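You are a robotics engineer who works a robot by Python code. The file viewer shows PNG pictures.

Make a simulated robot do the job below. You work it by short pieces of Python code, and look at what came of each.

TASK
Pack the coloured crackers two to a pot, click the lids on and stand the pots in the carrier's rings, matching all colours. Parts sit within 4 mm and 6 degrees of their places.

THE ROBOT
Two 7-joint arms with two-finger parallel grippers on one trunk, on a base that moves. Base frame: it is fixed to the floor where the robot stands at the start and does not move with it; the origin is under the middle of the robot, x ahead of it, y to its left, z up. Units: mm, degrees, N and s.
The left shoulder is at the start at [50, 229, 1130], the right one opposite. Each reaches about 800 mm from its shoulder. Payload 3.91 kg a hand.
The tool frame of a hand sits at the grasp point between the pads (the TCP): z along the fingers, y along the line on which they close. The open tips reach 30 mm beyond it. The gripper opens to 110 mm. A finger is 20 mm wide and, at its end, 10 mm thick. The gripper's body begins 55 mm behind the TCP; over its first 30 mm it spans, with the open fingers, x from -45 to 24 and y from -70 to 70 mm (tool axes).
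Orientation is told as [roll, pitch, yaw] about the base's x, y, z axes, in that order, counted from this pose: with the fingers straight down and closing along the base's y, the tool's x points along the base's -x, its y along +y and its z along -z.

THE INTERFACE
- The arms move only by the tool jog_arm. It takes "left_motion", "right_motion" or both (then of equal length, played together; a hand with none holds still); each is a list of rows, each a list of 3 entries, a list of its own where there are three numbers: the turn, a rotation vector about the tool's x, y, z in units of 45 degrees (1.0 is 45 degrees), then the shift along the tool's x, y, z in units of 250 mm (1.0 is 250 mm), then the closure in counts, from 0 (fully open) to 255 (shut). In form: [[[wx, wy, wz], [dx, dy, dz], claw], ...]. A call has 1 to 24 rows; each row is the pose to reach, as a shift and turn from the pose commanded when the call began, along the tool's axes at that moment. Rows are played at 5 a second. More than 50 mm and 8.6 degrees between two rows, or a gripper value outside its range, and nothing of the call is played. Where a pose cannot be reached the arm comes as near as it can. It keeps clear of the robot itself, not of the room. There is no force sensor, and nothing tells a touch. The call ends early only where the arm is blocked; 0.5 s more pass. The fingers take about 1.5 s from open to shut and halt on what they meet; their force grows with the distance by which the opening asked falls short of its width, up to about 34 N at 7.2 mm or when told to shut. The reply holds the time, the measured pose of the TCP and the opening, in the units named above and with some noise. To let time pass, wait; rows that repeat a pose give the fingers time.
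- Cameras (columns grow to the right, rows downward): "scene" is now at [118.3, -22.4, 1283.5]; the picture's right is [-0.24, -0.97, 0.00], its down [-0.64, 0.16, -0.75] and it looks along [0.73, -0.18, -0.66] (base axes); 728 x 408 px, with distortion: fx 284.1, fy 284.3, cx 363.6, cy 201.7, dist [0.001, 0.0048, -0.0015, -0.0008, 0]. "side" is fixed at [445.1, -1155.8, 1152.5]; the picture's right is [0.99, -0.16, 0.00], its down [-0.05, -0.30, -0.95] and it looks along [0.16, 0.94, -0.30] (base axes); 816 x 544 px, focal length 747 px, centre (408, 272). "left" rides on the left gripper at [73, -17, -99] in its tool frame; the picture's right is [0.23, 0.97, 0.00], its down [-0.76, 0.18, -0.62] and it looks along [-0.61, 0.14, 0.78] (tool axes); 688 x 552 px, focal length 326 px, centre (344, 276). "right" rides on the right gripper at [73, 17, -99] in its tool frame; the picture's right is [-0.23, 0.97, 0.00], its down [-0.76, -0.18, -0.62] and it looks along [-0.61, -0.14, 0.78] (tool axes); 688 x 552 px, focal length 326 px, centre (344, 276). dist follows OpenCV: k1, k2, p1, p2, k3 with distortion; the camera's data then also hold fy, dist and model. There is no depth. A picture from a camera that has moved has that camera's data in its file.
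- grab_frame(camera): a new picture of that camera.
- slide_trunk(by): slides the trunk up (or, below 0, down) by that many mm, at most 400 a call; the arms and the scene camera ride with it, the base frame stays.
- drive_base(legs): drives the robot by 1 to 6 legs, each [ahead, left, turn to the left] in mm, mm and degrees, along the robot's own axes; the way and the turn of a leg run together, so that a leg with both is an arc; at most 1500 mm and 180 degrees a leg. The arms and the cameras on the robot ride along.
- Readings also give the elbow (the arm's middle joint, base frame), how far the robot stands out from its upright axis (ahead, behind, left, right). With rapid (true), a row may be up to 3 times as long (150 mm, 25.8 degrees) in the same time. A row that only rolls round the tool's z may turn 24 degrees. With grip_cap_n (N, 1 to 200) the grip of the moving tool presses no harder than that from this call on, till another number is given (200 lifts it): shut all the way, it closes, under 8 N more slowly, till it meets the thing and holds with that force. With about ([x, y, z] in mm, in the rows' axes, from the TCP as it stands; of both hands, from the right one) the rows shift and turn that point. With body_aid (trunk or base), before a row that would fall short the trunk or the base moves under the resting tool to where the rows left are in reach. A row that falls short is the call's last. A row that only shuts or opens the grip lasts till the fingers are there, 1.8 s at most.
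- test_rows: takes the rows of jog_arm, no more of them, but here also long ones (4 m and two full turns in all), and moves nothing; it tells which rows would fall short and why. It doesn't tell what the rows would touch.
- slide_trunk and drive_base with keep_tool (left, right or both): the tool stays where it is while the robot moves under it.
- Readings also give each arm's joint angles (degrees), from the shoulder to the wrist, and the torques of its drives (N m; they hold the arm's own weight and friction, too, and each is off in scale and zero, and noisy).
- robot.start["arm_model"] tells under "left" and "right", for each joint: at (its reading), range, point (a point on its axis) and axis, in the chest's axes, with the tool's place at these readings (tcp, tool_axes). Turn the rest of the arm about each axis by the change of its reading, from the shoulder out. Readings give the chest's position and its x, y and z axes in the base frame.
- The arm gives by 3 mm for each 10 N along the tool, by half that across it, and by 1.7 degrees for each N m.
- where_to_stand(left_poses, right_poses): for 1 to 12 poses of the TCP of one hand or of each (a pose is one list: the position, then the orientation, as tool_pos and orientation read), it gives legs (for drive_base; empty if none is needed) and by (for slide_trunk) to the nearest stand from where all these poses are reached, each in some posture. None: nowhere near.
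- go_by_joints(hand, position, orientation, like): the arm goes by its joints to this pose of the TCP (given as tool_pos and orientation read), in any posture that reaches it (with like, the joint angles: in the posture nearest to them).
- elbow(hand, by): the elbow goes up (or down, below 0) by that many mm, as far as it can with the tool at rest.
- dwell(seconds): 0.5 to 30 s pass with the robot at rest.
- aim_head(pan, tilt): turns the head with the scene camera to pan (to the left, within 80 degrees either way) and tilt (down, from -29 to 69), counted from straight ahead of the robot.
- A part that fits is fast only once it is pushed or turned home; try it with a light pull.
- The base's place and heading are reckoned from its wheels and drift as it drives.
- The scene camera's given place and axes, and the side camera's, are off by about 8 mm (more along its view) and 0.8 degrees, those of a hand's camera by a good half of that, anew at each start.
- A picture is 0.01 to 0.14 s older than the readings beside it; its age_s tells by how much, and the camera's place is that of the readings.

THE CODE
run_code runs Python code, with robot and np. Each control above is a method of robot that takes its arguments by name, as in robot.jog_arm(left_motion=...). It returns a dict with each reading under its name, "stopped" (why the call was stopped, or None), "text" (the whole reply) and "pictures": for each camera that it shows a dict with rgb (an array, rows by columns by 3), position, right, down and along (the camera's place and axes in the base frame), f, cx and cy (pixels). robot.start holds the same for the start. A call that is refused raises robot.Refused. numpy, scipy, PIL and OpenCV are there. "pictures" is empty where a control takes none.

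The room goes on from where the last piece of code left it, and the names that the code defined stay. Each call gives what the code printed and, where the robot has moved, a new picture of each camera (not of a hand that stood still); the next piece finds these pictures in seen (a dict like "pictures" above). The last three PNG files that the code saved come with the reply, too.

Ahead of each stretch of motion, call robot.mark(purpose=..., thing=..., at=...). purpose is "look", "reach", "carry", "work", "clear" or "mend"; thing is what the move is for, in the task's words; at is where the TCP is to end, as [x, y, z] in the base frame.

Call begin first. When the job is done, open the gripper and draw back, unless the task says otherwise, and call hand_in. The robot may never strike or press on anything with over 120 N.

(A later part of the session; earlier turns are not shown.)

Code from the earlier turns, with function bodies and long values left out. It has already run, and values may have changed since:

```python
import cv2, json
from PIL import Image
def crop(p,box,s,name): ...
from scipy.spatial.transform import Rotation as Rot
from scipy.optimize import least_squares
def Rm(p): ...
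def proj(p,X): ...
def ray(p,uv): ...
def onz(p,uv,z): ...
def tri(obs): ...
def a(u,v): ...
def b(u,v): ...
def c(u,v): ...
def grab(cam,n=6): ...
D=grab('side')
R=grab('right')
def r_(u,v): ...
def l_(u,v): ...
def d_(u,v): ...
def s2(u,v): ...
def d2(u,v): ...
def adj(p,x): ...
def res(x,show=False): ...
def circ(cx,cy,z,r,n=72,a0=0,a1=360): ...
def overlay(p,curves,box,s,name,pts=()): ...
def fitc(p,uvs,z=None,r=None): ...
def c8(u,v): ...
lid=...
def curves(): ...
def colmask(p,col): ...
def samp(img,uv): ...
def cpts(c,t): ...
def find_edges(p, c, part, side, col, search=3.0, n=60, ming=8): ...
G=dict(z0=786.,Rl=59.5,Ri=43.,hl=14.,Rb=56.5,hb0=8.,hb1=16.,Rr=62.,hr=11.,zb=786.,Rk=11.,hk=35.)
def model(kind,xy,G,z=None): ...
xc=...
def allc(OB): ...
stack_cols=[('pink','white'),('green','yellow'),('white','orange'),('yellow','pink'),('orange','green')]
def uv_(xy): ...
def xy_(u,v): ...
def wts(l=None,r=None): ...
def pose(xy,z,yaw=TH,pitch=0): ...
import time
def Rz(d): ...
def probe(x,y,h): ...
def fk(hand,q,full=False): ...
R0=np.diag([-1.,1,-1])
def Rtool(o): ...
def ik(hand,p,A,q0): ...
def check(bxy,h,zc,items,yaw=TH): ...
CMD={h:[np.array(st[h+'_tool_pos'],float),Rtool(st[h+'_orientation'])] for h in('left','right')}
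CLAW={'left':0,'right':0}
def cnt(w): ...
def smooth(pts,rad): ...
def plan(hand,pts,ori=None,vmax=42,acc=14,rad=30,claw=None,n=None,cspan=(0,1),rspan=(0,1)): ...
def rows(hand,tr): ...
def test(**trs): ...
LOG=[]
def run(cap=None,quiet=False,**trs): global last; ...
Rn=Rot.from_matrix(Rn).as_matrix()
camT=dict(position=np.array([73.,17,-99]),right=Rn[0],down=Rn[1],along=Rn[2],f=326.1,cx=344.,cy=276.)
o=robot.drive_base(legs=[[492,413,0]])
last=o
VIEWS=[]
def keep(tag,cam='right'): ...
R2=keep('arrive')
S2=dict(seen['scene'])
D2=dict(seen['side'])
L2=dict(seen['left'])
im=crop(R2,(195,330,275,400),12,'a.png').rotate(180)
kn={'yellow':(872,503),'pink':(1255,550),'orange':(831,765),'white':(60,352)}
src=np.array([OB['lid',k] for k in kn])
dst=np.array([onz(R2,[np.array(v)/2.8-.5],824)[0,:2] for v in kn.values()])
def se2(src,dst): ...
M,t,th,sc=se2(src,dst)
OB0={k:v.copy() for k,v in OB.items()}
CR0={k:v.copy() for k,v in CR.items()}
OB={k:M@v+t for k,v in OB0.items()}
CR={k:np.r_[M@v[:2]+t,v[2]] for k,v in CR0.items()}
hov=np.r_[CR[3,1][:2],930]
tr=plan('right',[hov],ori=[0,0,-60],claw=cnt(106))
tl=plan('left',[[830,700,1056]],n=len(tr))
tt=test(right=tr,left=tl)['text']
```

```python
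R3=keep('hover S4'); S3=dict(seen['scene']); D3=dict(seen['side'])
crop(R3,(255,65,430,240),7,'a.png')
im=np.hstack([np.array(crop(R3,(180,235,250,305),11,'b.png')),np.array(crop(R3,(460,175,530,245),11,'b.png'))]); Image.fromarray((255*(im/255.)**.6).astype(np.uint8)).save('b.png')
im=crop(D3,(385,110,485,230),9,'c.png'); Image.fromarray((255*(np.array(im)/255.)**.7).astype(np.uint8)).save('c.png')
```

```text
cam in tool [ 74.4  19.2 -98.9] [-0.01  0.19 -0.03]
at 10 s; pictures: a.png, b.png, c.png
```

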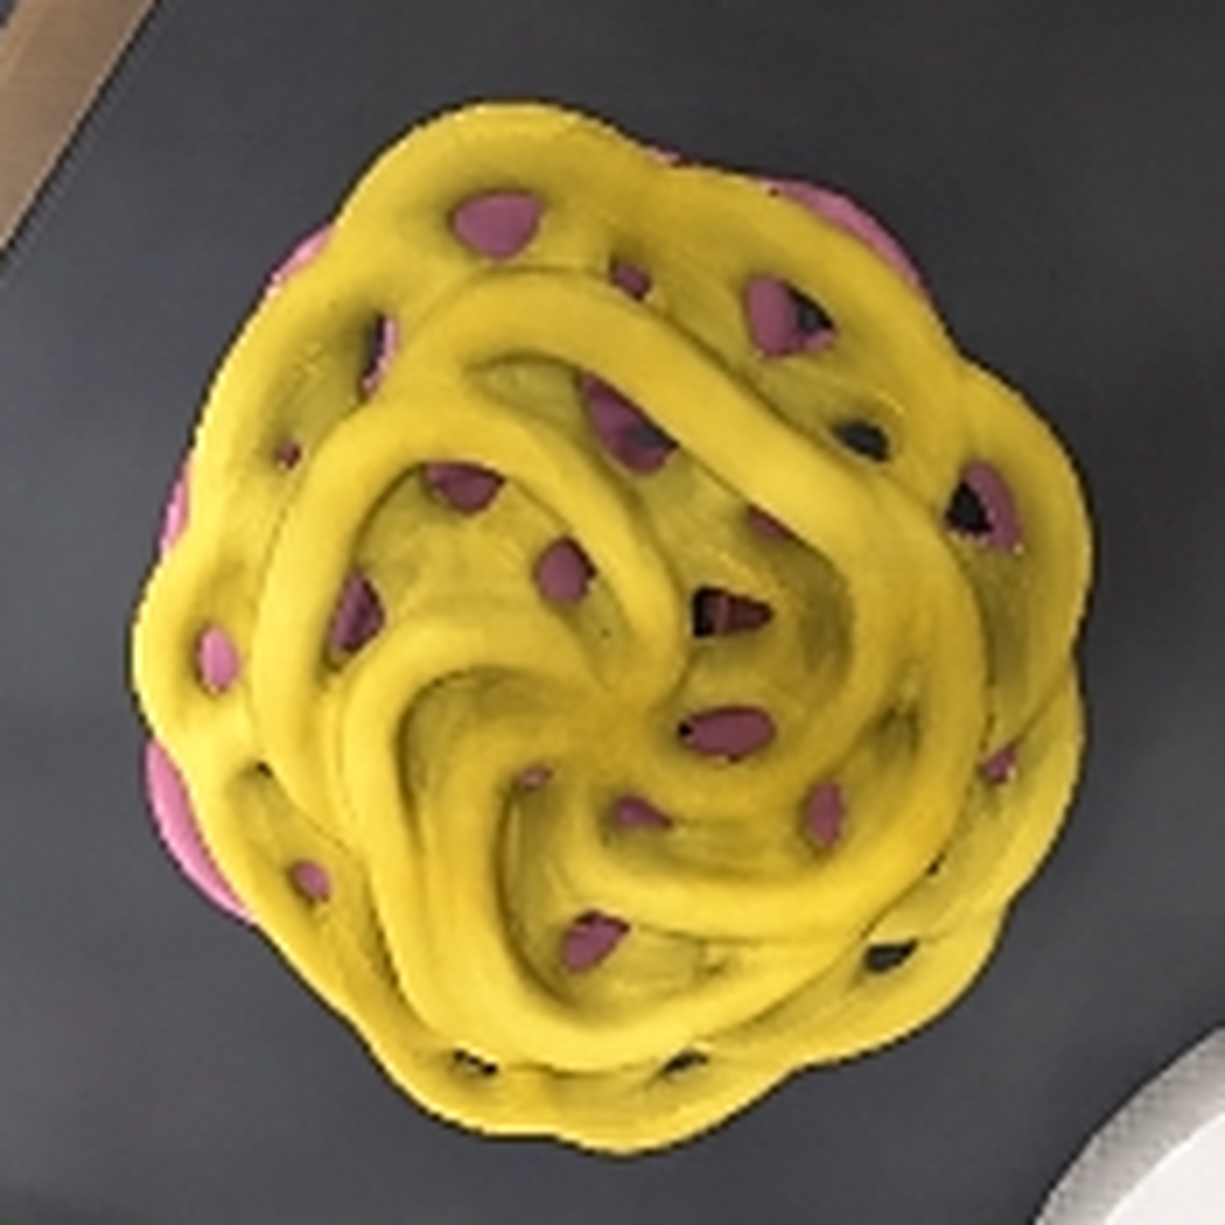

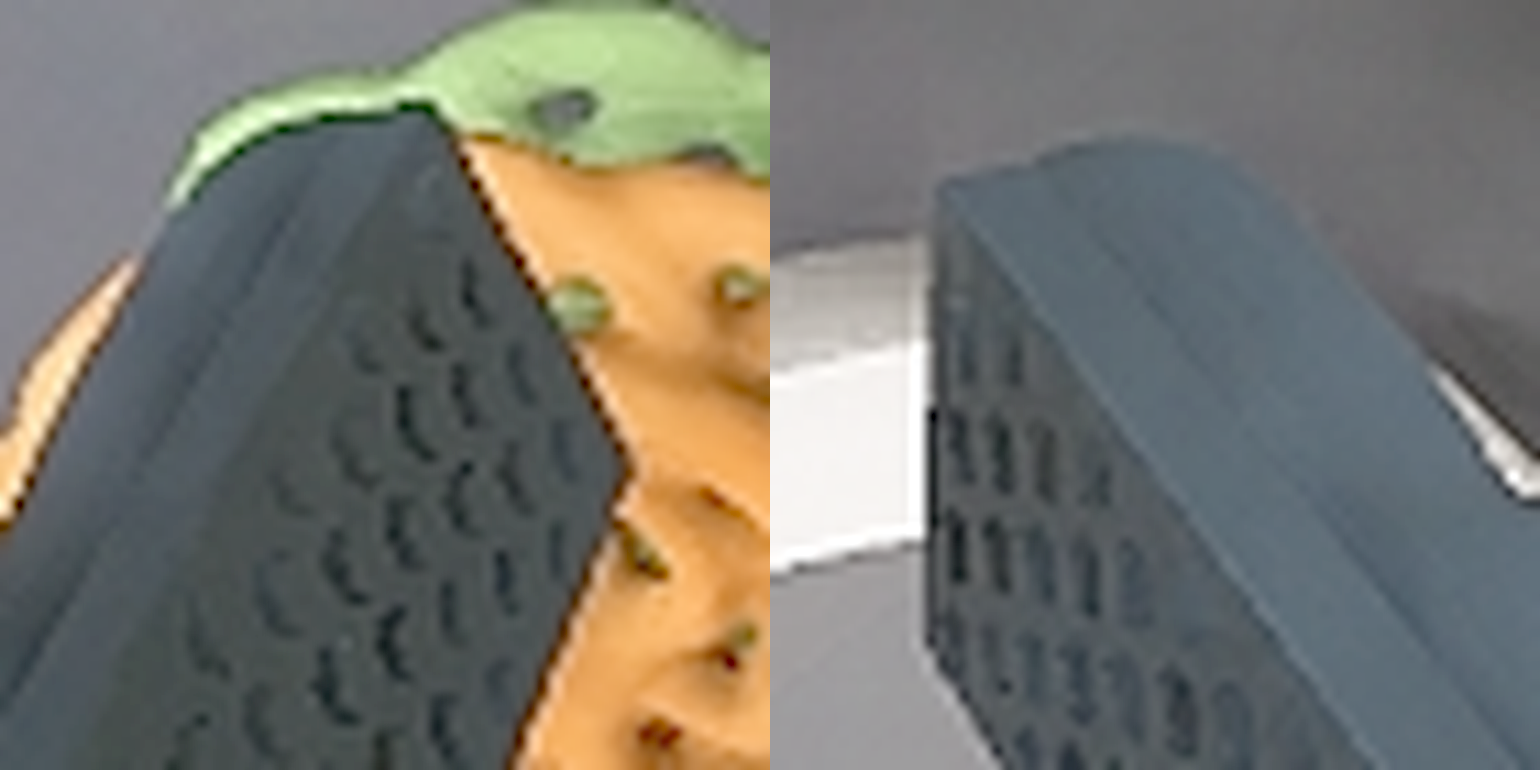

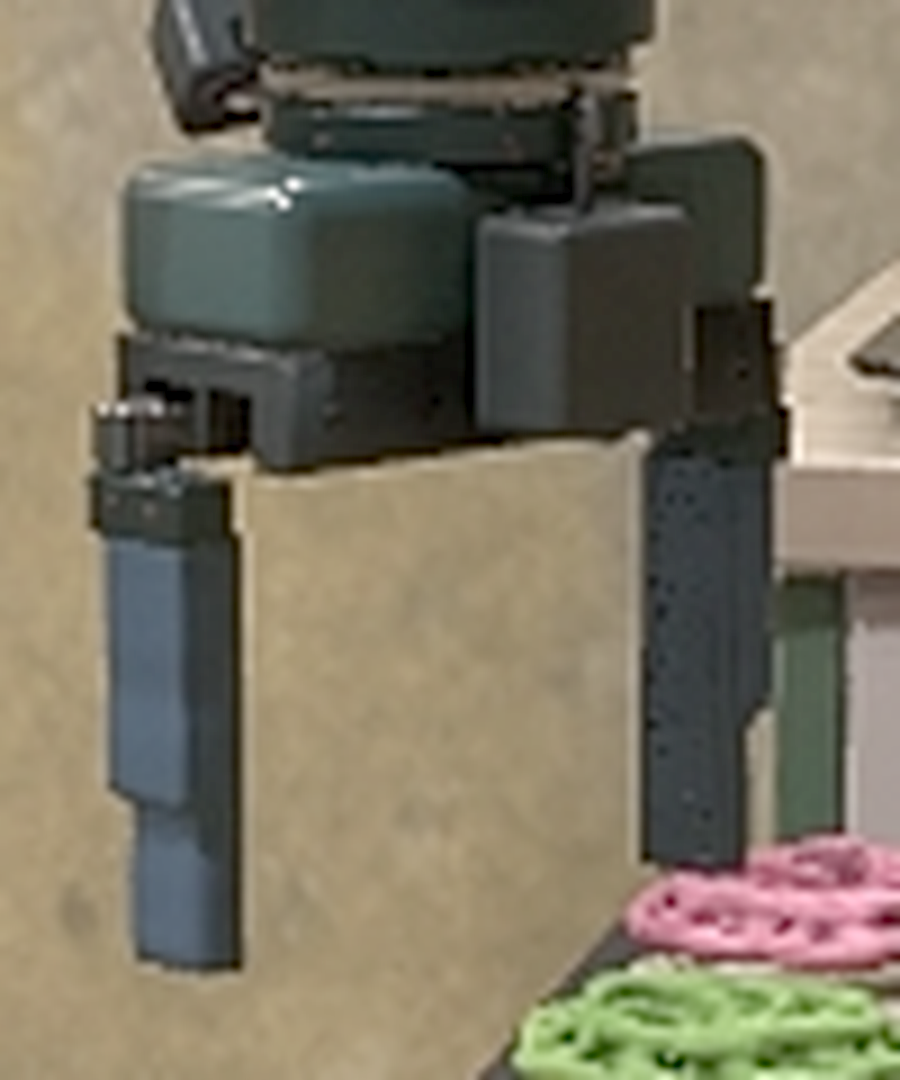

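```python
MT=np.array([73.,17,-99])
def toolpose(p):
    A=Rot.from_matrix(Rm(p).T@Rn).as_matrix(); return p['position']-A@MT,A
def line_edges(p,cam,X,search=2.5):
    img=p['rgb'].astype(float); uv=proj(cam,X); tg=uv[-1]-uv[0]; tg/=np.linalg.norm(tg); nr=np.tile([tg[1],-tg[0]],(len(X),1))
    s=np.arange(-search,search+.01,.125); Q=uv[:,None]+s[None,:,None]*nr[:,None]; N=nr[:,None]
    g=np.linalg.norm(samp(img,Q+.7*N)-samp(img,Q-.7*N),axis=2); i=g.argmax(1); ar=np.arange(len(X))
    w=np.clip(g-.6*g[ar,i][:,None],0,None)*(np.abs(s[None]-s[i][:,None])<=1.25); so=(w*s).sum(1)/(w.sum(1)+1e-9)
    ok=(g[ar,i]>14)&(np.abs(so)<search-.3)
    return X[ok],(uv+so[:,None]*nr)[ok],nr[ok]
def fingerlines(w):
    out=[]
    for sy in(-1,1):
        out.append(np.linspace([-8,sy*w/2,30],[8,sy*w/2,30],6))
        for sx in(-1,1): out.append(np.linspace([sx*10,sy*w/2,27],[sx*10,sy*w/2,-25],10))
    return out
FC=[([10,-55.05,30],(215.3,244.3)),([-10,-55.05,30],(234.5,277)),([10,55.05,30],(479.5,190.1)),([-10,55.05,30],(477.4,231.2)),
    ([10,-53.55,30],(180+433/11-.5,235+100/11-.5)),([-10,-53.55,30],(180+637/11-.5,235+470/11-.5)),([10,53.55,30],(460+(935-770)/11-.5,175+182/11-.5)),([-10,53.55,30],(460+(925-770)/11-.5,175+645/11-.5))]
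sigR=np.array([4.5,4.5,7,.45,.45,.45])
o1=least_squares(lambda x:np.r_[np.ravel([(proj(adj(camT,x),X)[0]-uv)/.5 for X,uv in FC]),x/sigR],np.zeros(6)); print(o1.x.round(2),o1.fun.round(1))
xr=o1.x
FL=[]
for p,w in((R,110.1),(R2,110.1),(R3,107.1)):
    for X in fingerlines(w): FL.append(line_edges(p,adj(camT,xr),X))
FX,FU,FN=[np.concatenate([f[i] for f in FL]) for i in range(3)]
o2=least_squares(lambda x:np.r_[((proj(adj(camT,x),FX)-FU)*FN).sum(1)/.7,x/sigR],xr,loss='soft_l1'); print(o2.x.round(2),len(FX),np.median(np.abs(o2.fun)))
for p in (R,R2,R3): print(toolpose(p)[0].round(1))
print(CMD['right'][0])
overlay(dict(adj(camT,o2.x),rgb=R3['rgb']),fingerlines(107.1),(100,170,620,420),3,'a.png')
```

```text
[-1.57 -7.57  8.25  0.84 -0.47  0.  ] [-0.2 -1.7  1.2  2.5 -1.3 -1.5 -0.4  3.1 -0.9 -1.6  1.3  0.9  0.6 -1.7
 -0.1  0.6 -0.3 -1.7  1.2  1.9 -1.   0. ]
[-0.95 -6.22  8.03  0.41 -0.28  0.02] 131 0.6711960232333195
[ 369.4 -195.2 1066.1]
[ 868.8  232.7 1066.7]
[685.9 -15.8 929.1]
[684.37080608 -16.19584727 930.        ]
at 10 s; pictures: a.png
```

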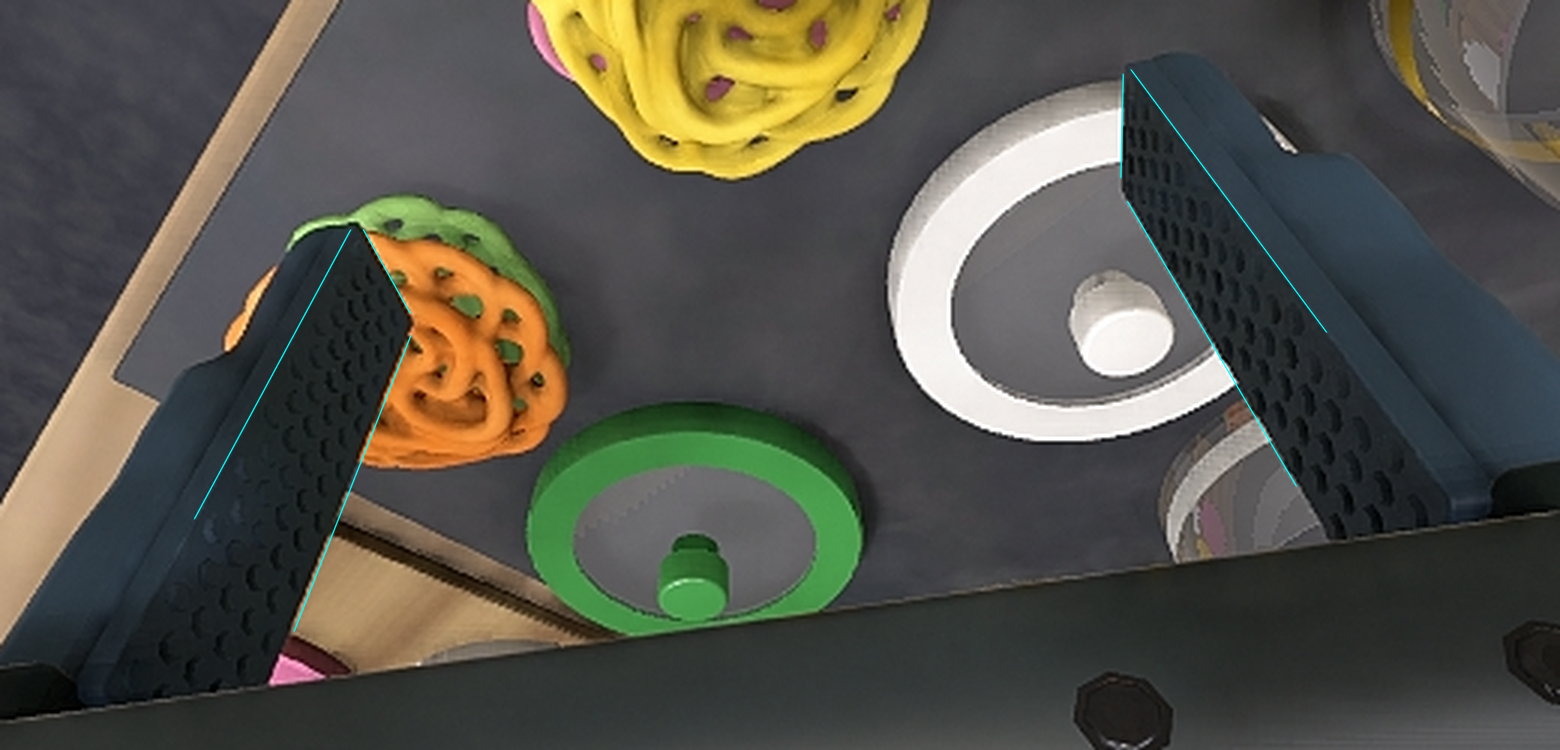

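```python
def fingerlines(w,hw=9.3,tz=30):
    out=[]
    for sy in(-1,1):
        out.append(np.linspace([-hw*.8,sy*w/2,tz],[hw*.8,sy*w/2,tz],6))
        for sx in(-1,1): out.append(np.linspace([sx*hw,sy*w/2,tz-3],[sx*hw,sy*w/2,tz-55],10))
    return out
def fx(X,hw,tz,hw0=9.3,tz0=30): return np.array(X)*[hw/hw0,1,1]+[0,0,tz-tz0]
FL=[]
for p,w in((R,110.1),(R2,110.1),(R3,107.1)):
    for X in fingerlines(w): FL.append(line_edges(p,adj(camT,o2.x),X,2))
FX,FU,FN=[np.concatenate([f[i] for f in FL]) for i in range(3)]
FCX=np.array([X for X,_ in FC])*[.93,1,1]; FCU=np.array([u for _,u in FC])
def fres(x,hw,tz):
    cm=adj(camT,x)
    return np.r_[((proj(cm,fx(FX,hw,tz))-FU)*FN).sum(1)/.8,((proj(cm,fx(FCX,hw,tz))-FCU)/.6).ravel()]
o3=least_squares(lambda x:np.r_[fres(x[:6],x[6],x[7]),x[:6]/sigR,(x[7]-27)/4],np.r_[o2.x,9.3,30],loss='soft_l1'); print(o3.x.round(2),np.median(np.abs(o3.fun)))
# left hand check
Rl_=Rn*np.array([[-1,1,-1],[1,-1,1],[1,-1,1]]); camL=dict(camT,position=np.array([73.,-17,-99]),right=Rl_[0],down=Rl_[1],along=Rl_[2])
print(proj(camL,[[9.3,-55,30],[-9.3,-55,30],[9.3,55,30],[-9.3,55,30]]).round(1),proj(camL,[[9.3,-55,22],[-9.3,-55,22],[9.3,55,22],[-9.3,55,22]]).round(1))
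im=np.hstack([np.array(crop(L2,(180,175,250,245),11,'b.png')),np.array(crop(L2,(440,225,510,295),11,'b.png'))]); Image.fromarray((255*(im/255.)**.6).astype(np.uint8)).save('b.png')
```

```text
[-0.92 -2.47  4.11  0.15 -0.26  0.16  9.59 24.73] 0.24126625763514356
[[219.  182.4]
 [219.2 221.4]
 [465.3 234.6]
 [448.2 266.2]] [[212.9 190.5]
 [213.6 230.6]
 [470.6 244.2]
 [452.5 276.3]]
at 10 s; pictures: b.png
```

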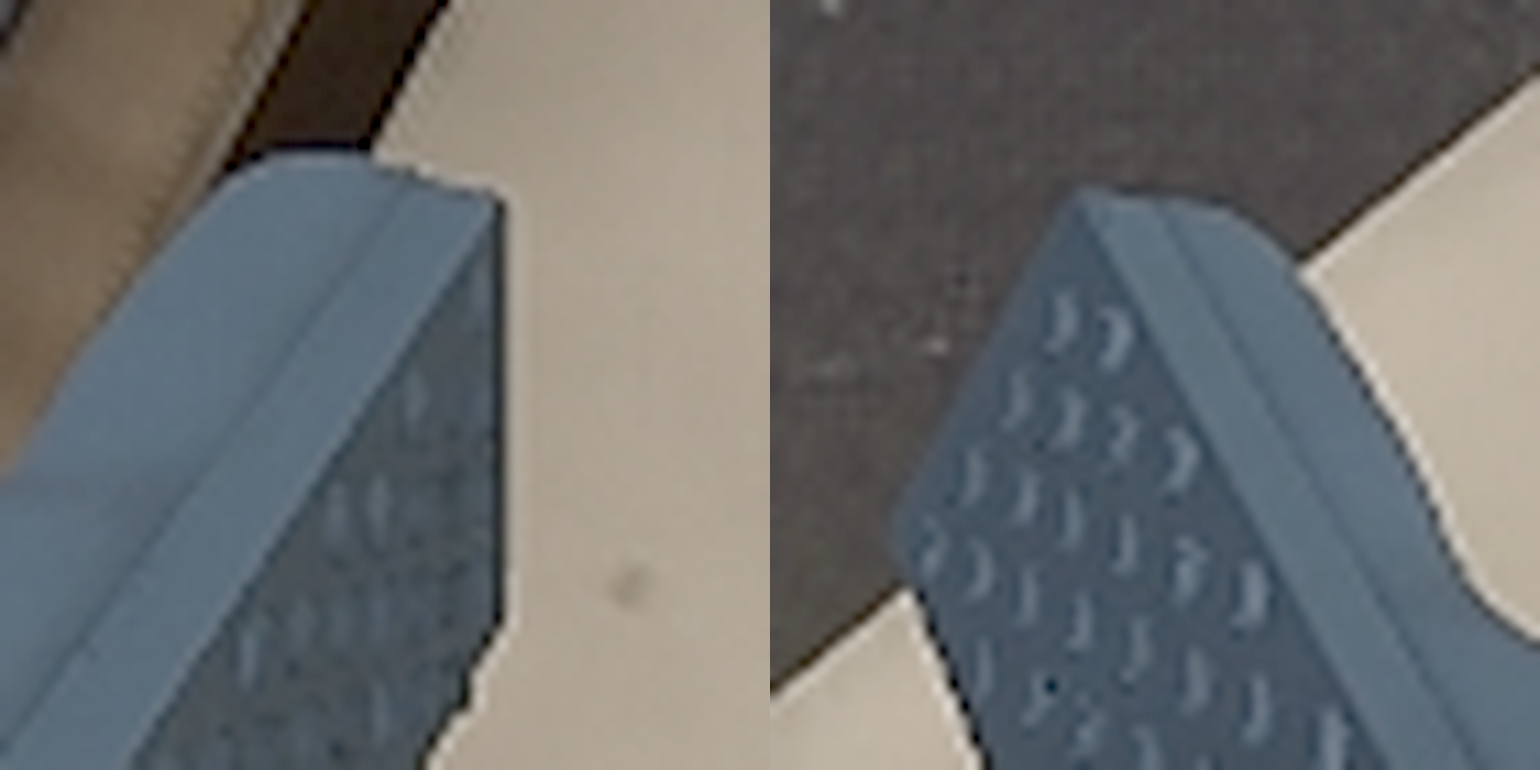

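```python
HW=9.6
xr=least_squares(lambda x:np.r_[fres(x,HW,30),x/np.array([5,8,10,.45,.45,.45])],o2.x,loss='soft_l1').x; print(xr.round(2))
def adj2(p,x):
    # turn about the camera's own axes, shift along them
    return adj(p,x)
XC={'right':xr.copy(),'scene':xc[:6].copy(),'side':xc[6:12].copy()}
# carry the side camera over into the drifted frame
Dn=dict(D3); Dn['position']=np.r_[M@D['position'][:2]+t,D['position'][2]]
Dn['cam']='side'; Dn['tag']='side'; S3['cam']='scene'; S3['tag']='scene'
SIG={'right':np.array([5,8,10,.45,.45,.45]),'scene':np.array([8,8,12,.8,.8,.8]),'side':np.array([15,15,15,1.,1.,1.])}
def bundle(views,obs_ok,keys,gk,its=(5,3,2),extra=None,cams=('right','scene','side'),pose_sig=(.5,.06),verbose=True):
    global XC,G,OB
    hv=[i for i,p in enumerate(views) if p['cam']=='right']
    dv=np.zeros((len(hv),6))
    for sr in its:
        def cam_of(i,X,dv):
            p=views[i]; q=adj(p,X[p['cam']])
            return adj(q,dv[hv.index(i)]) if i in hv else q
        E=[]
        for i,p in enumerate(views):
            q=cam_of(i,XC,dv)
            for ob in keys:
                if not obs_ok(p,ob): continue
                for j,(cc,part,side) in enumerate(model(ob[0],OB[ob],G)):
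                    t_,uv,nr=find_edges(q,cc,part,side,ob[1],sr*(1 if p['cam']=='right' else .7),n=24)
                    if len(t_)>3: E.append((i,ob,j,t_,uv,nr))
            for k in q:
                if k.startswith('_'): p[k]=q[k]
        n1=6*len(cams); n2=n1+len(gk); n3=n2+2*len(keys)
        def unpack(x):
            X=dict(XC); X.update({k:x[6*i:6*i+6] for i,k in enumerate(cams)}); g=dict(G); g.update(zip(gk,x[n1:n2]))
            return X,g,dict(zip(keys,x[n2:n3].reshape(-1,2))),x[n3:].reshape(-1,6)
        def rs(x):
            X,g,xy,dv=unpack(x); Cs=[cam_of(i,X,dv) for i in range(len(views))]
            r=[((proj(Cs[i],cpts(model(ob[0],xy[ob],g)[j][0],t_))-uv)*nr).sum(1)/(.8 if ob[0]!='pot' else 1.5) for i,ob,j,t_,uv,nr in E]
            r+=[X[k]/SIG[k] for k in cams]+[fres(X['right'],HW,30),(dv/np.repeat(pose_sig,3)).ravel(),np.ravel([(xy[k]-OB[k])/20 for k in keys])]
            if extra: r.append(extra(X,g,Cs))
            return np.concatenate(r)
        oo=least_squares(rs,np.r_[np.ravel([XC[k] for k in cams]),[G[k] for k in gk],np.ravel([OB[k] for k in keys]),dv.ravel()],loss='soft_l1',max_nfev=12)
        XC,G,xy,dv=unpack(oo.x); OB=dict(OB); OB.update(xy)
        if verbose: print(sr,len(oo.fun),np.median(np.abs(oo.fun)).round(2),{k:round(float(v),1) for k,v in G.items()})
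    if verbose: print({k:v.round(2).tolist() for k,v in XC.items()},'\n',dv.round(2))
    return [cam_of(i,XC,dv) for i in range(len(views))]
T3,A3=toolpose(R3)
def ex(X,g,Cs):
    return ((proj(Cs[3],[T3+A3@[-HW,-53.5,30],T3+A3@[HW,53.5,30]])-[(411.5,217.),(455.9,205.)])/.4).ravel()
views=[R2,R3,S3,Dn]
# first shift the scene and side cameras onto the knob estimates
G['z0']=784.; G['zb']=785.
for k,v in kn.items(): print(k,onz(adj(R2,xr),[np.array(v)/2.8-.5],819)[0].round(1),OB['lid',k].round(1))
print('white',tri([(adj(R2,xr),np.array(kn['white'])/2.8-.5),(adj(R3,xr),(100+1130/3-.5,170+340/3-.5))]))
print('green',onz(adj(R3,xr),[(100+692/3-.5,170+598/3-.5)],819).round(1),OB['lid','green'].round(1))
print(ex(None,None,[0,0,0,adj(Dn,XC['side'])])*.4)
```

```text
[-0.93 -5.76  8.23  0.15 -0.26  0.16]
yellow [922.9 184.9 819. ] [922.8 183.8]
pink [973.4 327.5 819. ] [973.3 325.9]
orange [1041.4  131.4  819. ] [1042.   127.9]
white [812.  -73.7 819. ] [811.2 -74.5]
white (array([811.8, -72.2, 820. ]), [array([ 0.4, -0.2]), array([0.1, 0.6])])
green [[ 731.7 -215.2  819. ]] [ 731.3 -216.7]
[ 0.72749551  1.39102116 -0.95703968  1.99843369]
at 10 s; pictures: none, as the robot has not moved
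```

```python
G['z0']=785.; G['zb']=786.5
XC['side']=XC['side']+np.r_[Rm(Dn)@[0,0,-4],0,0,0]
XC['scene']=XC['scene']+np.r_[Rm(S3)@[0,0,-4],0,0,0]
def ok_(p,ob):
    if ob[0]=='ring': return p['cam']=='side'
    if p['cam']=='right' and ob==('pot','white'): return True
    return True
t0=time.time()
Cs=bundle(views,ok_,list(OB),['z0','Rl','Ri','hl','Rb','hb0','hb1'],its=(5,3,2),extra=ex)
print(time.time()-t0,{k:v.round(1).tolist() for k,v in OB.items()}); print(ex(None,None,Cs)*.4)
def potc(k,H=50,r=55): return [(circ(*OB['pot',k],G['z0']+H,r),(255,0,0))]
overlay(Cs[0],allc({k:v for k,v in OB.items() if k[0]!='ring'})+sum([potc(k) for k in lid],[]),(0,30,520,340),3,'a.png')
crop(R2,(100,85,250,235),8,'b.png')
crop(R3,(545,25,688,260),6,'c.png')
```

```text
5 2381 0.19 {'z0': 786.4, 'Rl': 58.6, 'Ri': 42.8, 'hl': 12.9, 'Rb': 55.3, 'hb0': 10.6, 'hb1': 20.8, 'Rr': 61.3, 'hr': 8.6, 'zb': 786.5, 'Rk': 11.0, 'hk': 35.0}
3 2334 0.17 {'z0': 786.5, 'Rl': 58.4, 'Ri': 42.7, 'hl': 13.1, 'Rb': 55.2, 'hb0': 10.9, 'hb1': 21.1, 'Rr': 61.3, 'hr': 8.6, 'zb': 786.5, 'Rk': 11.0, 'hk': 35.0}
2 2290 0.15 {'z0': 786.6, 'Rl': 58.3, 'Ri': 42.6, 'hl': 13.3, 'Rb': 55.2, 'hb0': 11.2, 'hb1': 21.3, 'Rr': 61.3, 'hr': 8.6, 'zb': 786.5, 'Rk': 11.0, 'hk': 35.0}
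{'right': [-0.85, -5.72, 8.23, 0.14, -0.23, 0.14], 'scene': [-3.08, 0.74, 23.16, -0.13, 1.11, 0.17], 'side': [6.92, 3.46, 7.74, -0.59, 0.19, -0.53]} 
 [[-0.26 -0.35 -0.32 -0.02  0.05 -0.03]
 [ 0.54 -0.13 -0.05 -0.   -0.07 -0.  ]]
11.077564001083374 {('lid', 'green'): [732.2, -212.9], ('pot', 'green'): [886.4, -256.6], ('ring', 'green'): [524.3, -503.9], ('lid', 'white'): [811.5, -71.8], ('pot', 'white'): [932.4, -127.1], ('ring', 'white'): [699.5, -361.1], ('lid', 'yellow'): [921.7, 184.6], ('pot', 'yellow'): [875.2, 53.8], ('ring', 'yellow'): [653.2, -483.3], ('lid', 'orange'): [1040.7, 130.9], ('pot', 'orange'): [1106.9, 256.6], ('ring', 'orange'): [606.8, -605.9], ('lid', 'pink'): [971.8, 325.9], ('pot', 'pink'): [996.5, 0.5], ('ring', 'pink'): [571.9, -387.4]}
[ 0.26959166 -0.62916689 -0.799706    0.06584579]
at 10 s; pictures: a.png, b.png, c.png
```

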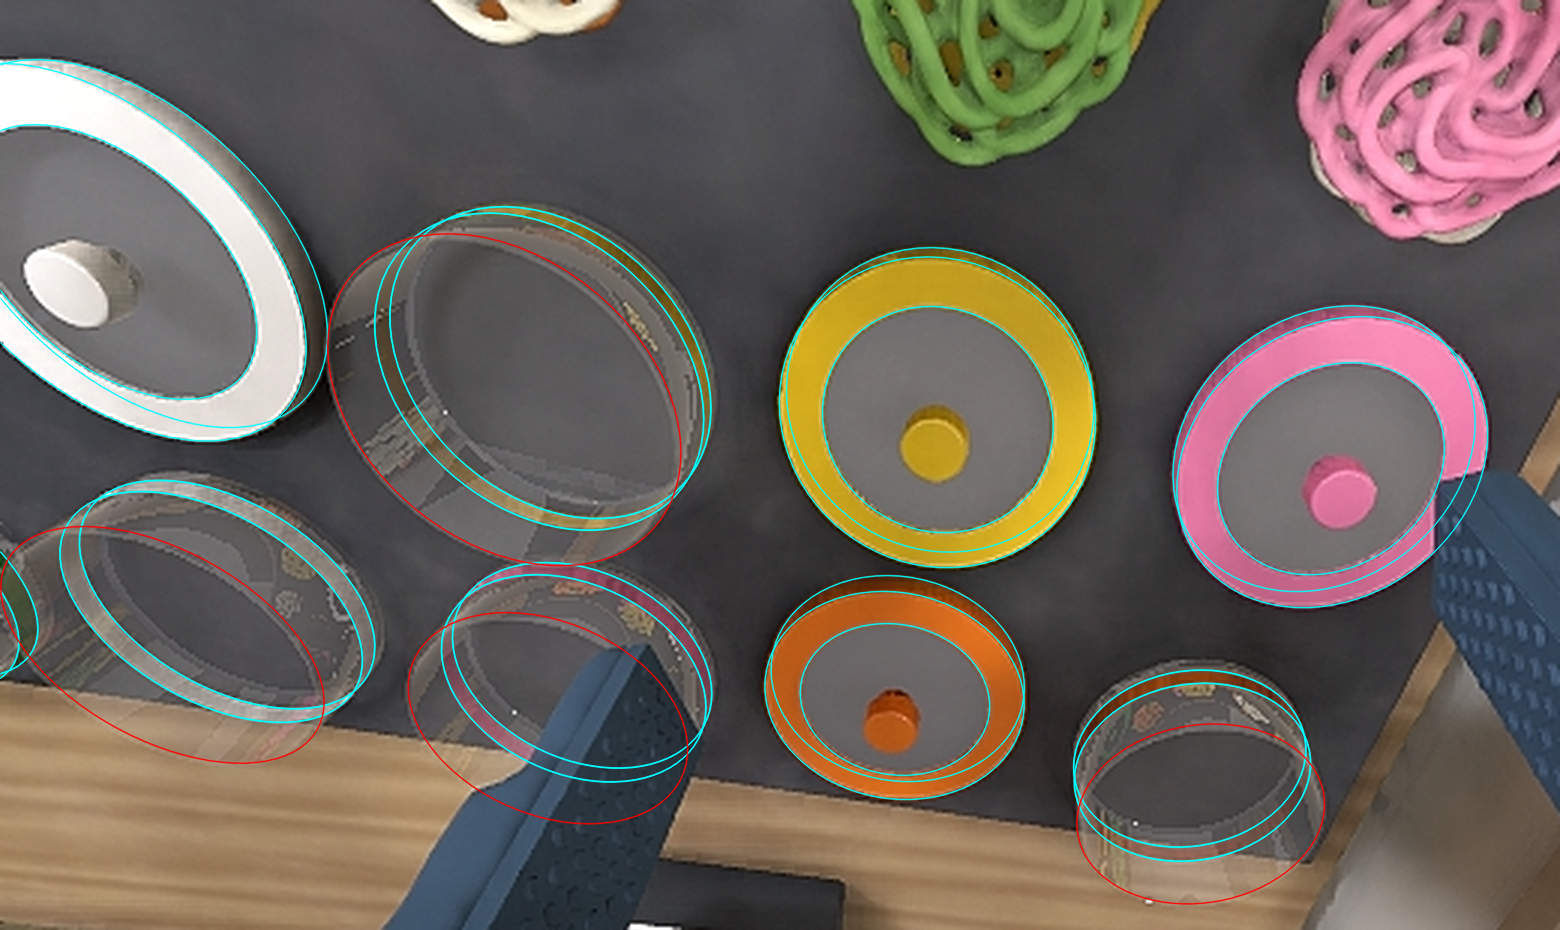

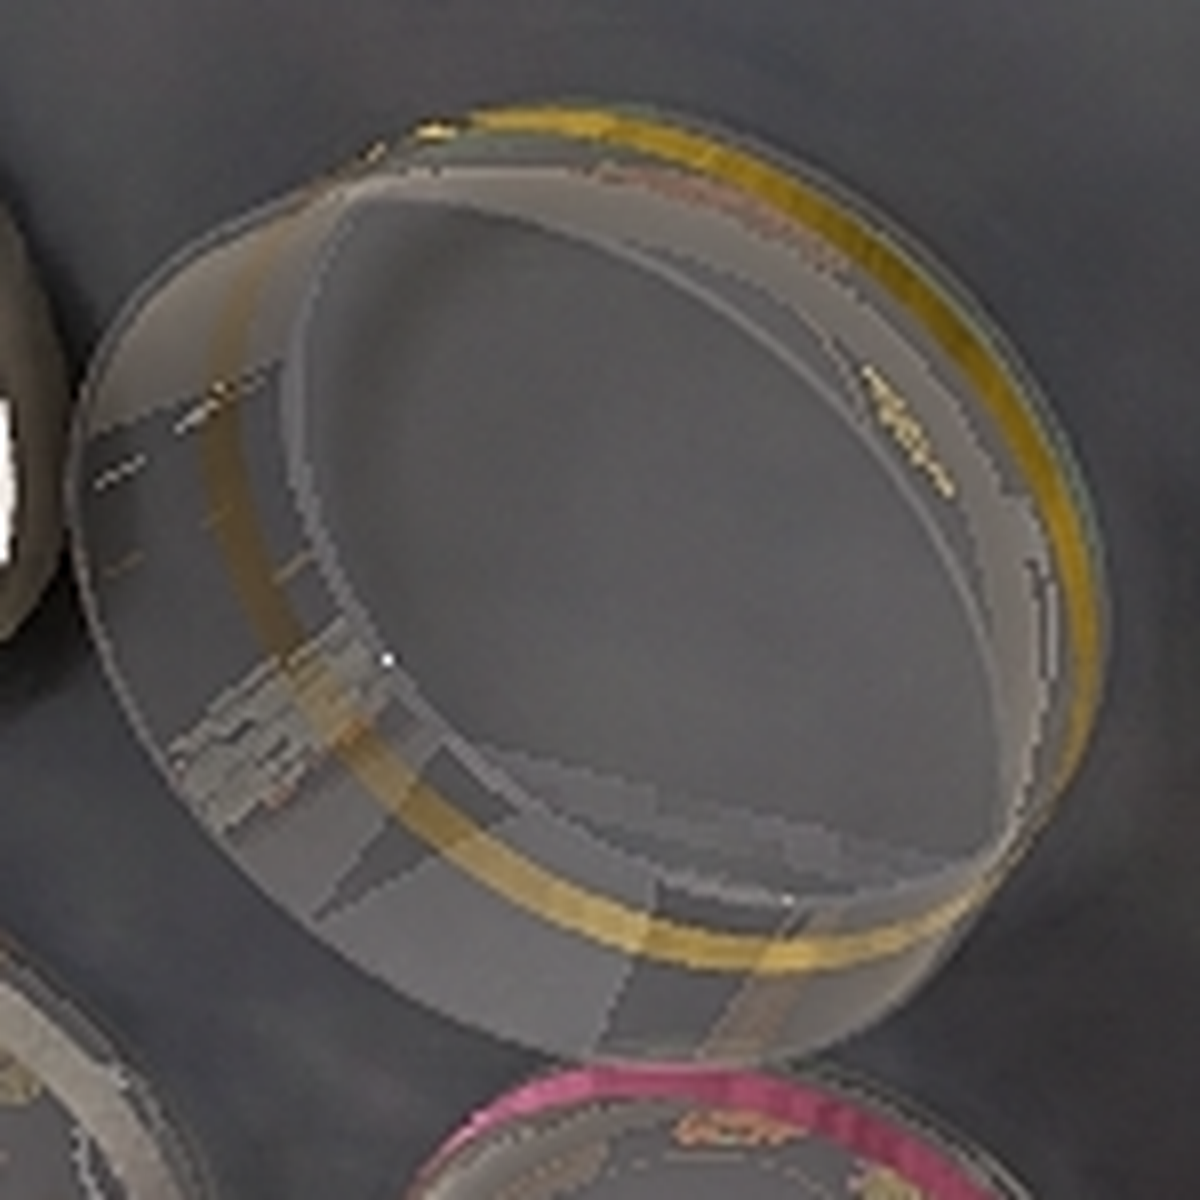

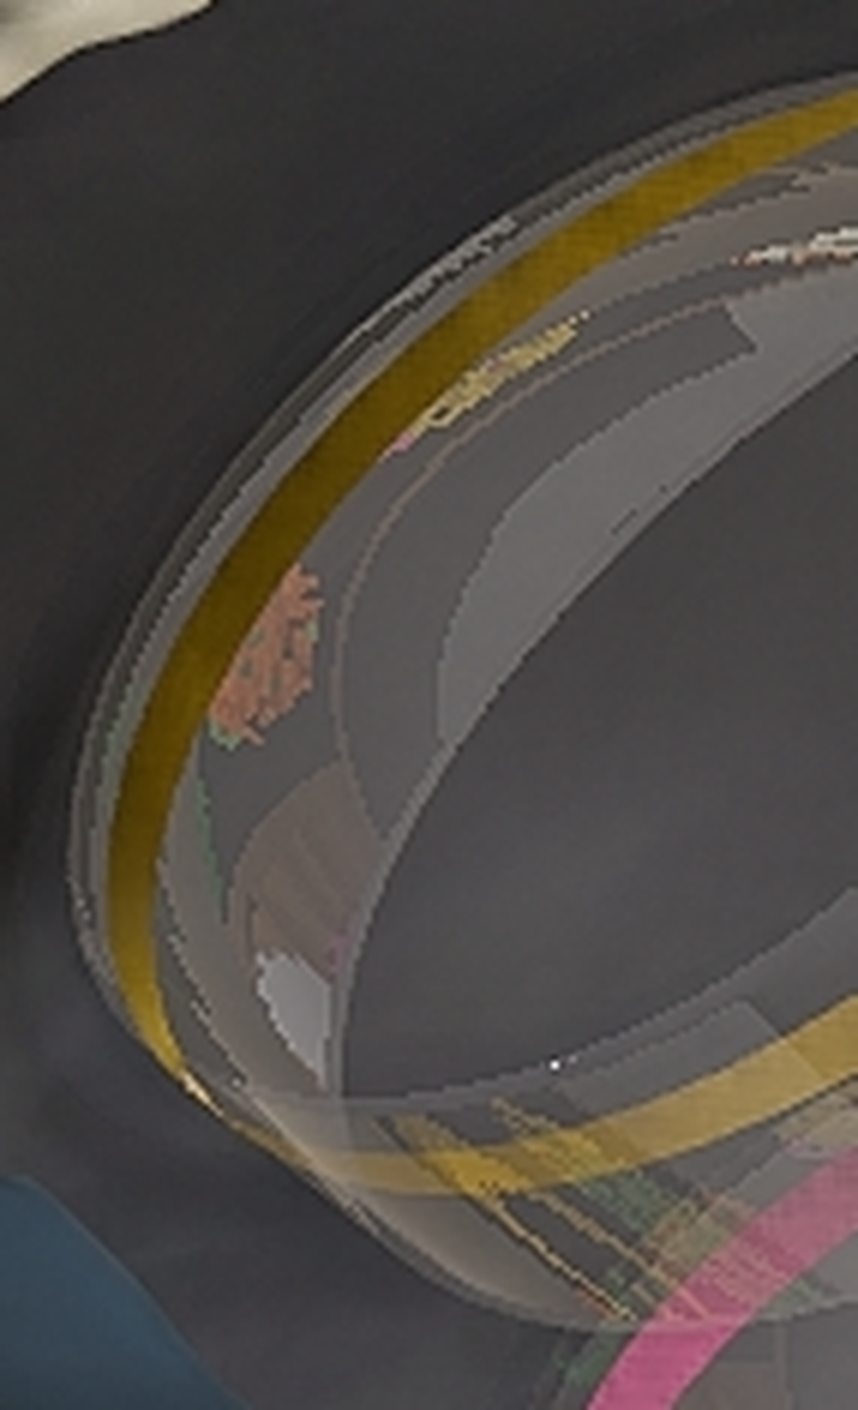

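```python
def cam(p): return adj(p,XC[p['cam']])
def topview(p,c,z,half=65,res=.125):
    g=np.arange(-half,half,res); X,Y=np.meshgrid(-g,-g,indexing='ij')
    Pw=np.stack([c[0]+X,c[1]+Y,np.full_like(X,z)],-1).reshape(-1,3)
    uv=proj(p,Pw).reshape(len(g),len(g),2).astype(np.float32)
    return cv2.remap(p['rgb'],uv[...,0],uv[...,1],cv2.INTER_CUBIC)
def crmask(rgb,col):
    h=cv2.cvtColor(rgb,cv2.COLOR_RGB2HSV).astype(float)
    if col=='white': return (h[...,1]<70)&(h[...,2]>135)
    lo,hi={'green':(36,75),'yellow':(19,33),'orange':(5,18),'pink':(152,176)}[col]
    return (h[...,0]>=lo)&(h[...,0]<=hi)&(h[...,1]>{'green':70,'yellow':110,'orange':130,'pink':55}[col])&(h[...,2]>70)
from scipy.ndimage import binary_fill_holes,label,binary_opening
def outline(p,c,z,col,half=60,res=.25):
    tv=topview(p,c,z,half,res); m=crmask(tv,col); g=np.arange(-half,half,res)
    m&=np.hypot(g[:,None],g[None])<half-3
    m=binary_fill_holes(binary_opening(m,iterations=3)); lb,n=label(m); m=lb==(np.bincount(lb.ravel())[1:].argmax()+1)
    ct=max(cv2.findContours(m.astype(np.uint8),cv2.RETR_EXTERNAL,cv2.CHAIN_APPROX_NONE)[0],key=len)[:,0]
    xy=np.stack([c[0]-g[ct[:,1]],c[1]-g[ct[:,0]]],1)
    ii,jj=np.nonzero(m); cen=np.array([c[0]-g[ii].mean(),c[1]-g[jj].mean()])
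    return xy,cen,np.sqrt(m.sum()*res**2/np.pi),tv,m
def widths(xy,cen,yaws):
    out=[]
    for yw in yaws:
        ey=np.array([-np.sin(np.radians(yw)),np.cos(np.radians(yw))]); ex_=np.array([ey[1],-ey[0]])
        s=(xy-cen)@ey; q=(xy-cen)@ex_; k=np.abs(q)<10
        out.append((yw,round(s[k].max()-s[k].min(),1),round(s.max()-s.min(),1),round((s[k].max()+s[k].min())/2,1)))
    return out
ZR=G['z0']+21.5
xy,cen,req,tv,m=outline(cam(R3),CR[3,1],ZR,'yellow'); print(cen.round(1),req.round(1),cv2.minEnclosingCircle(xy.astype(np.float32)))
for w in widths(xy,cen,range(-150,31,10)): print(*w)
Image.fromarray(topview(cam(R3),cen,G['z0']+31)).save('a.png')
tvs=[]
for i in range(4):
    xy_i,cen_i,req,tv,m=outline(cam(S3),CR[i,1],ZR,stack_cols[i][0]); tvs.append(tv); print(i,cen_i.round(1),req.round(1),[w[1] for w in widths(xy_i,cen_i,range(-150,30,15))])
Image.fromarray(np.hstack(tvs[:3])).save('b.png')
cs=[circ(*cen,G['z0']+z,r) for z,r in((21.5,44),(31,31),(4,44))]
overlay(cam(Dn),cs,(395,240,475,295),18,'c.png')
```

```text
[685.  -17.3] 44.3 ((681.2227172851562, -18.32732391357422), 48.49416732788086)
-150 96.5 96.5 -1.2
-140 94.1 94.3 -2.0
-130 92.2 92.2 -1.8
-120 90.5 91.1 0.1
-110 89.9 89.9 0.3
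-100 87.7 87.8 0.6
-90 88.5 88.5 -0.2
-80 88.6 88.6 -0.3
-70 87.4 87.4 -0.3
-60 86.7 86.8 0.8
-50 86.5 86.5 1.4
-40 86.6 86.6 1.2
-30 87.0 87.7 0.0
-20 88.8 88.9 -1.9
-10 90.4 90.6 -2.3
0 92.0 92.2 -1.9
10 94.6 94.9 -0.5
20 96.8 96.8 0.3
30 96.5 96.5 1.2
0 [851.1 365.7] 44.7 [np.float64(91.0), np.float64(88.9), np.float64(89.6), np.float64(88.6), np.float64(87.8), np.float64(87.1), np.float64(89.6), np.float64(91.6), np.float64(95.0), np.float64(96.5), np.float64(94.2), np.float64(91.6)]
1 [797.6 236.5] 44.2 [np.float64(90.5), np.float64(94.2), np.float64(95.9), np.float64(92.8), np.float64(91.8), np.float64(90.3), np.float64(87.3), np.float64(88.4), np.float64(87.4), np.float64(86.2), np.float64(85.5), np.float64(88.5)]
2 [742.4 110.6] 43.5 [np.float64(87.5), np.float64(86.1), np.float64(85.3), np.float64(85.0), np.float64(87.2), np.float64(89.7), np.float64(92.0), np.float64(94.2), np.float64(92.2), np.float64(90.3), np.float64(87.8), np.float64(85.9)]
3 [686.3 -18.8] 44.3 [np.float64(97.3), np.float64(93.2), np.float64(92.9), np.float64(89.2), np.float64(84.0), np.float64(86.9), np.float64(86.1), np.float64(86.3), np.float64(87.0), np.float64(91.9), np.float64(93.5), np.float64(96.5)]
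at 10 s; pictures: a.png, b.png, c.png
```

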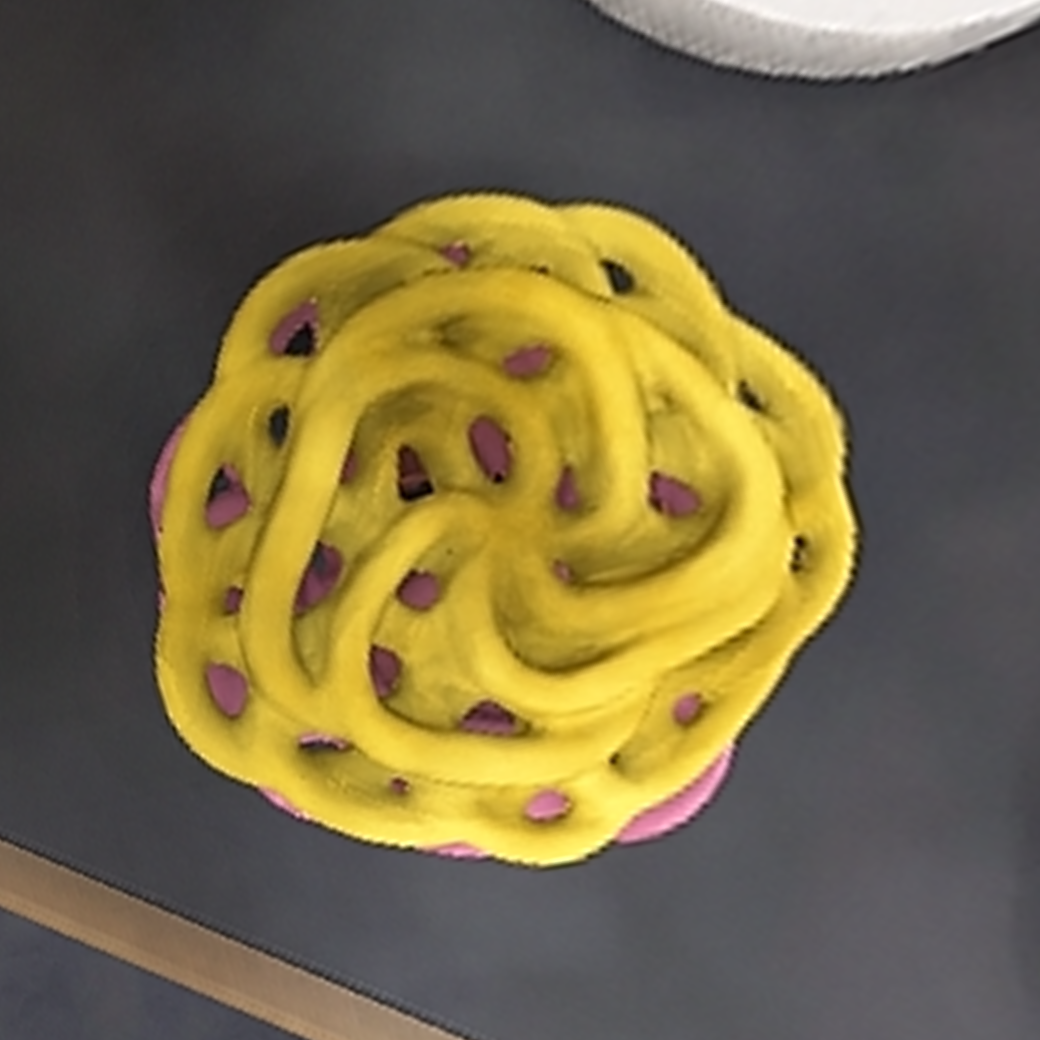

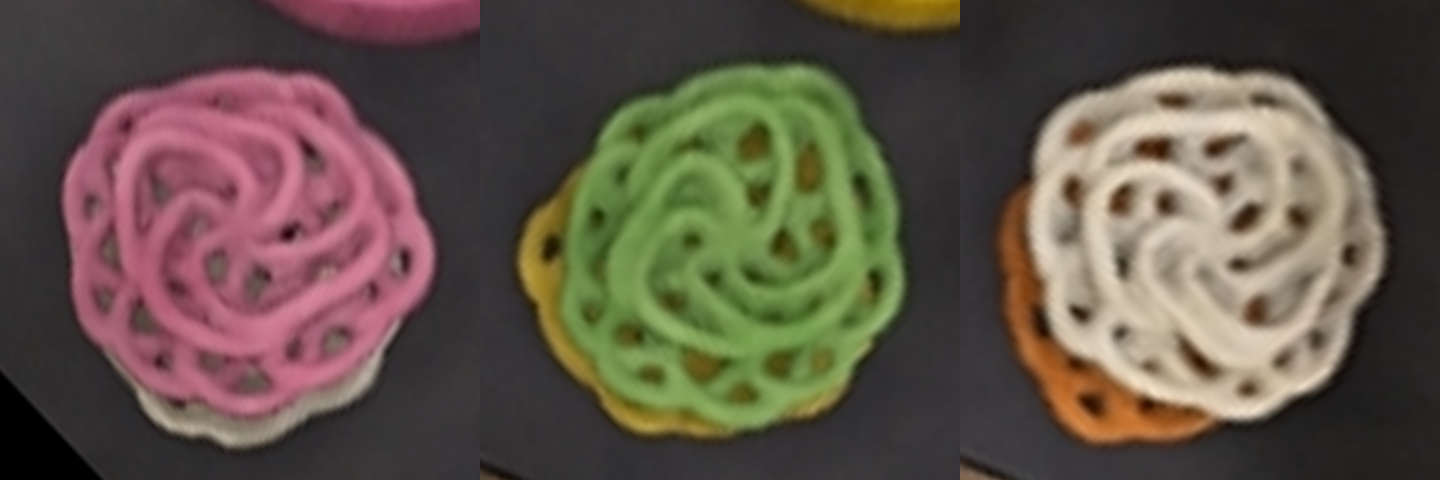

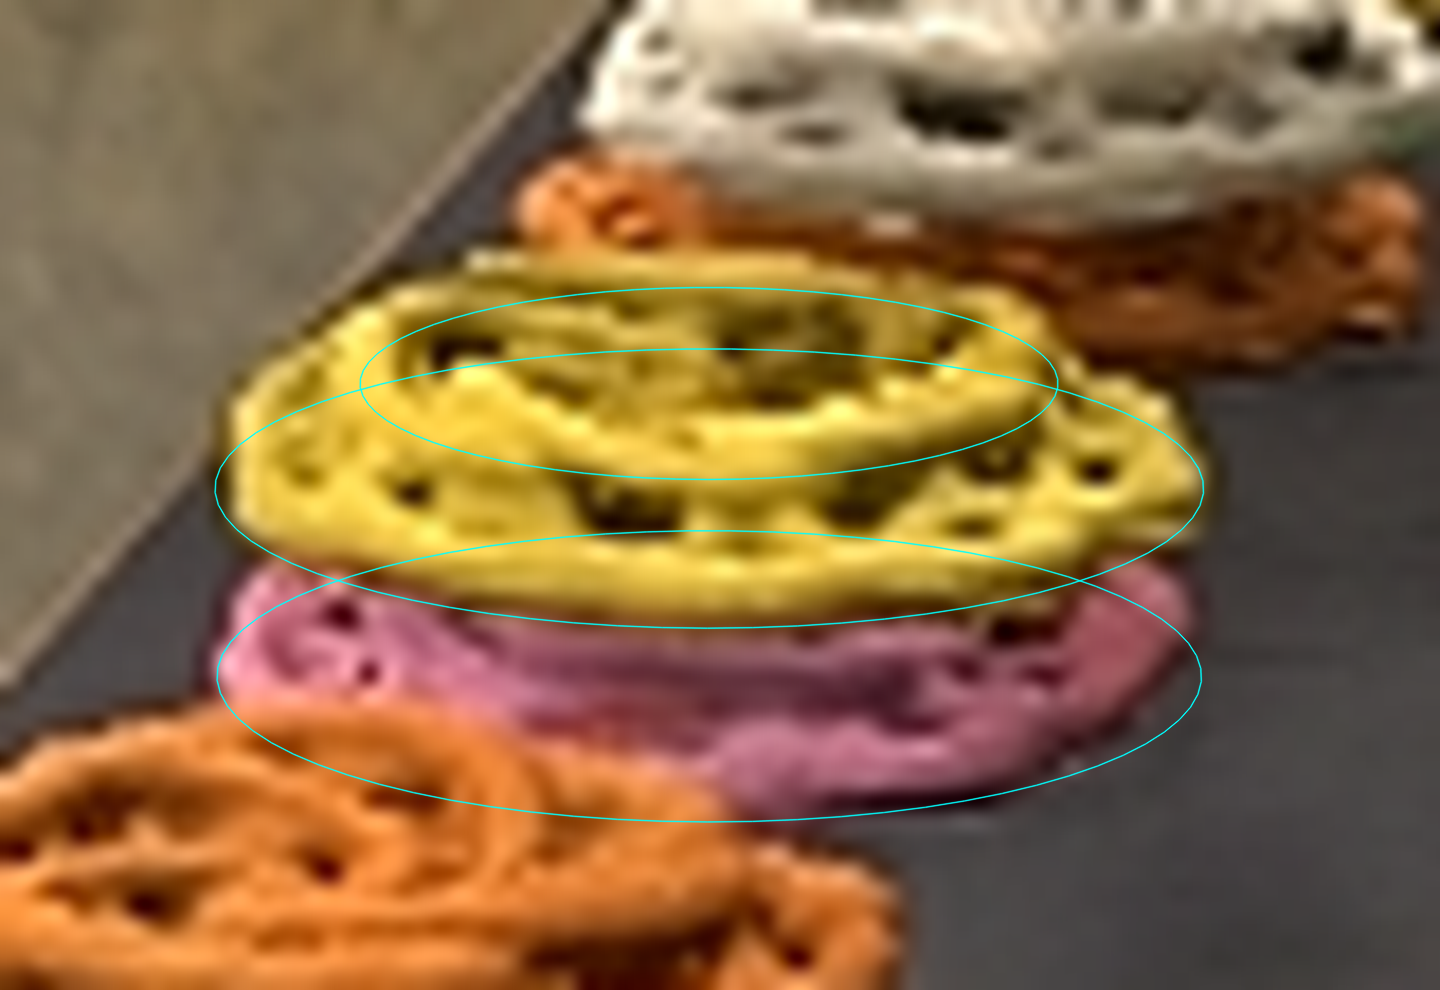

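```python
def eul(A): return Rot.from_matrix(A@R0).as_euler('xyz',degrees=True)
def rebase(p):
    T,A=toolpose(p); print('rebase by',(T-CMD['right'][0]).round(1),eul(A).round(2),eul(CMD['right'][1]).round(2)); CMD['right']=[T,A]
rebase(R3)
Z0=G['z0']; TIP=30.
xy,cen,req,tv,m=outline(cam(R3),CR[3,1],Z0+24,'yellow'); print(cen.round(1),req.round(1))
tgt=np.r_[cen,Z0+30+TIP]
robot.mark(purpose='reach',thing='yellow cracker',at=tgt.tolist())
def run(cap=None,quiet=False,**trs):
    global last
    kw={h+'_motion':rows(h,t) for h,t in trs.items()}
    if cap is not None: kw['grip_cap_n']=cap
    o=robot.jog_arm(**kw); last=o
    for h,t in trs.items():
        CMD[h]=[t[-1][0].copy(),t[-1][1].copy()]; CLAW[h]=t[-1][2]
        m=np.array(o[h+'_tool_pos']); 
        if not quiet: print(h,len(t),'rows t',o['time_s'],'at',m,'err',(m-CMD[h][0]).round(1),o[h+'_orientation'],'w',o[h+'_gripper_width'],'q',np.round(o[h+'_joint angles']).astype(int).tolist(),'chest z',o['chest position'][2])
    extra=[l for l in o['text'].split('\n') if not any(l.startswith(k) for k in('time_s','left_','right_','trunk travel','robot x','stands out','chest','head pan','left joints allow','right joints allow'))]
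    if o['stopped'] or extra: print('STOP',o['stopped'],extra)
    LOG.append({k:v for k,v in o.items() if k not in('pictures','text')})
    return o
def snap(tag,c='right'):
    p=dict(robot.grab_frame(camera=c)['pictures'][c]); p['tag']=tag; p['cam']=c; p['w']=last['right_gripper_width']
    if c=='right':
        VIEWS.append(p); T,A=toolpose(p); print(tag,'hand',T.round(1),'minus cmd',(T-CMD['right'][0]).round(1),eul(A).round(2))
    if c=='side': p['position']=Dn['position']
    return p
o=run(right=plan('right',[tgt],ori=[0,0,-60],vmax=25,acc=9,claw=cnt(98)))
print(list(o['pictures']))
R4=snap('at yellow top'); D4=snap('s','side')
crop(R4,(170,130,530,400),4,'a.png')
T,A=toolpose(R4); w=R4['w']
fl=[T+X@A.T for X in fingerlines(w,HW)]
overlay(cam(D4),fl,(385,215,485,295),14,'b.png')
```

```text
rebase by [ 1.6  0.4 -0.9] [ -0.23   0.24 -60.15] [  0.   0. -60.]
[684.8 -16.5] 43.8
right 6 rows t 11.5 at [684.  -17.  847.2] err [-0.8 -0.5  0.6] [0.3, -0.2, -60.0] w 97.4 q [80, 121, -107, 136, -105, 69, -103] chest z 1129.6
[]
at yellow top hand [685.1 -15.2 846.6] minus cmd [ 0.4  1.3 -0. ] [  0.34  -0.18 -59.93]
at 12 s; pictures: scene, right, side, a.png, b.png
```

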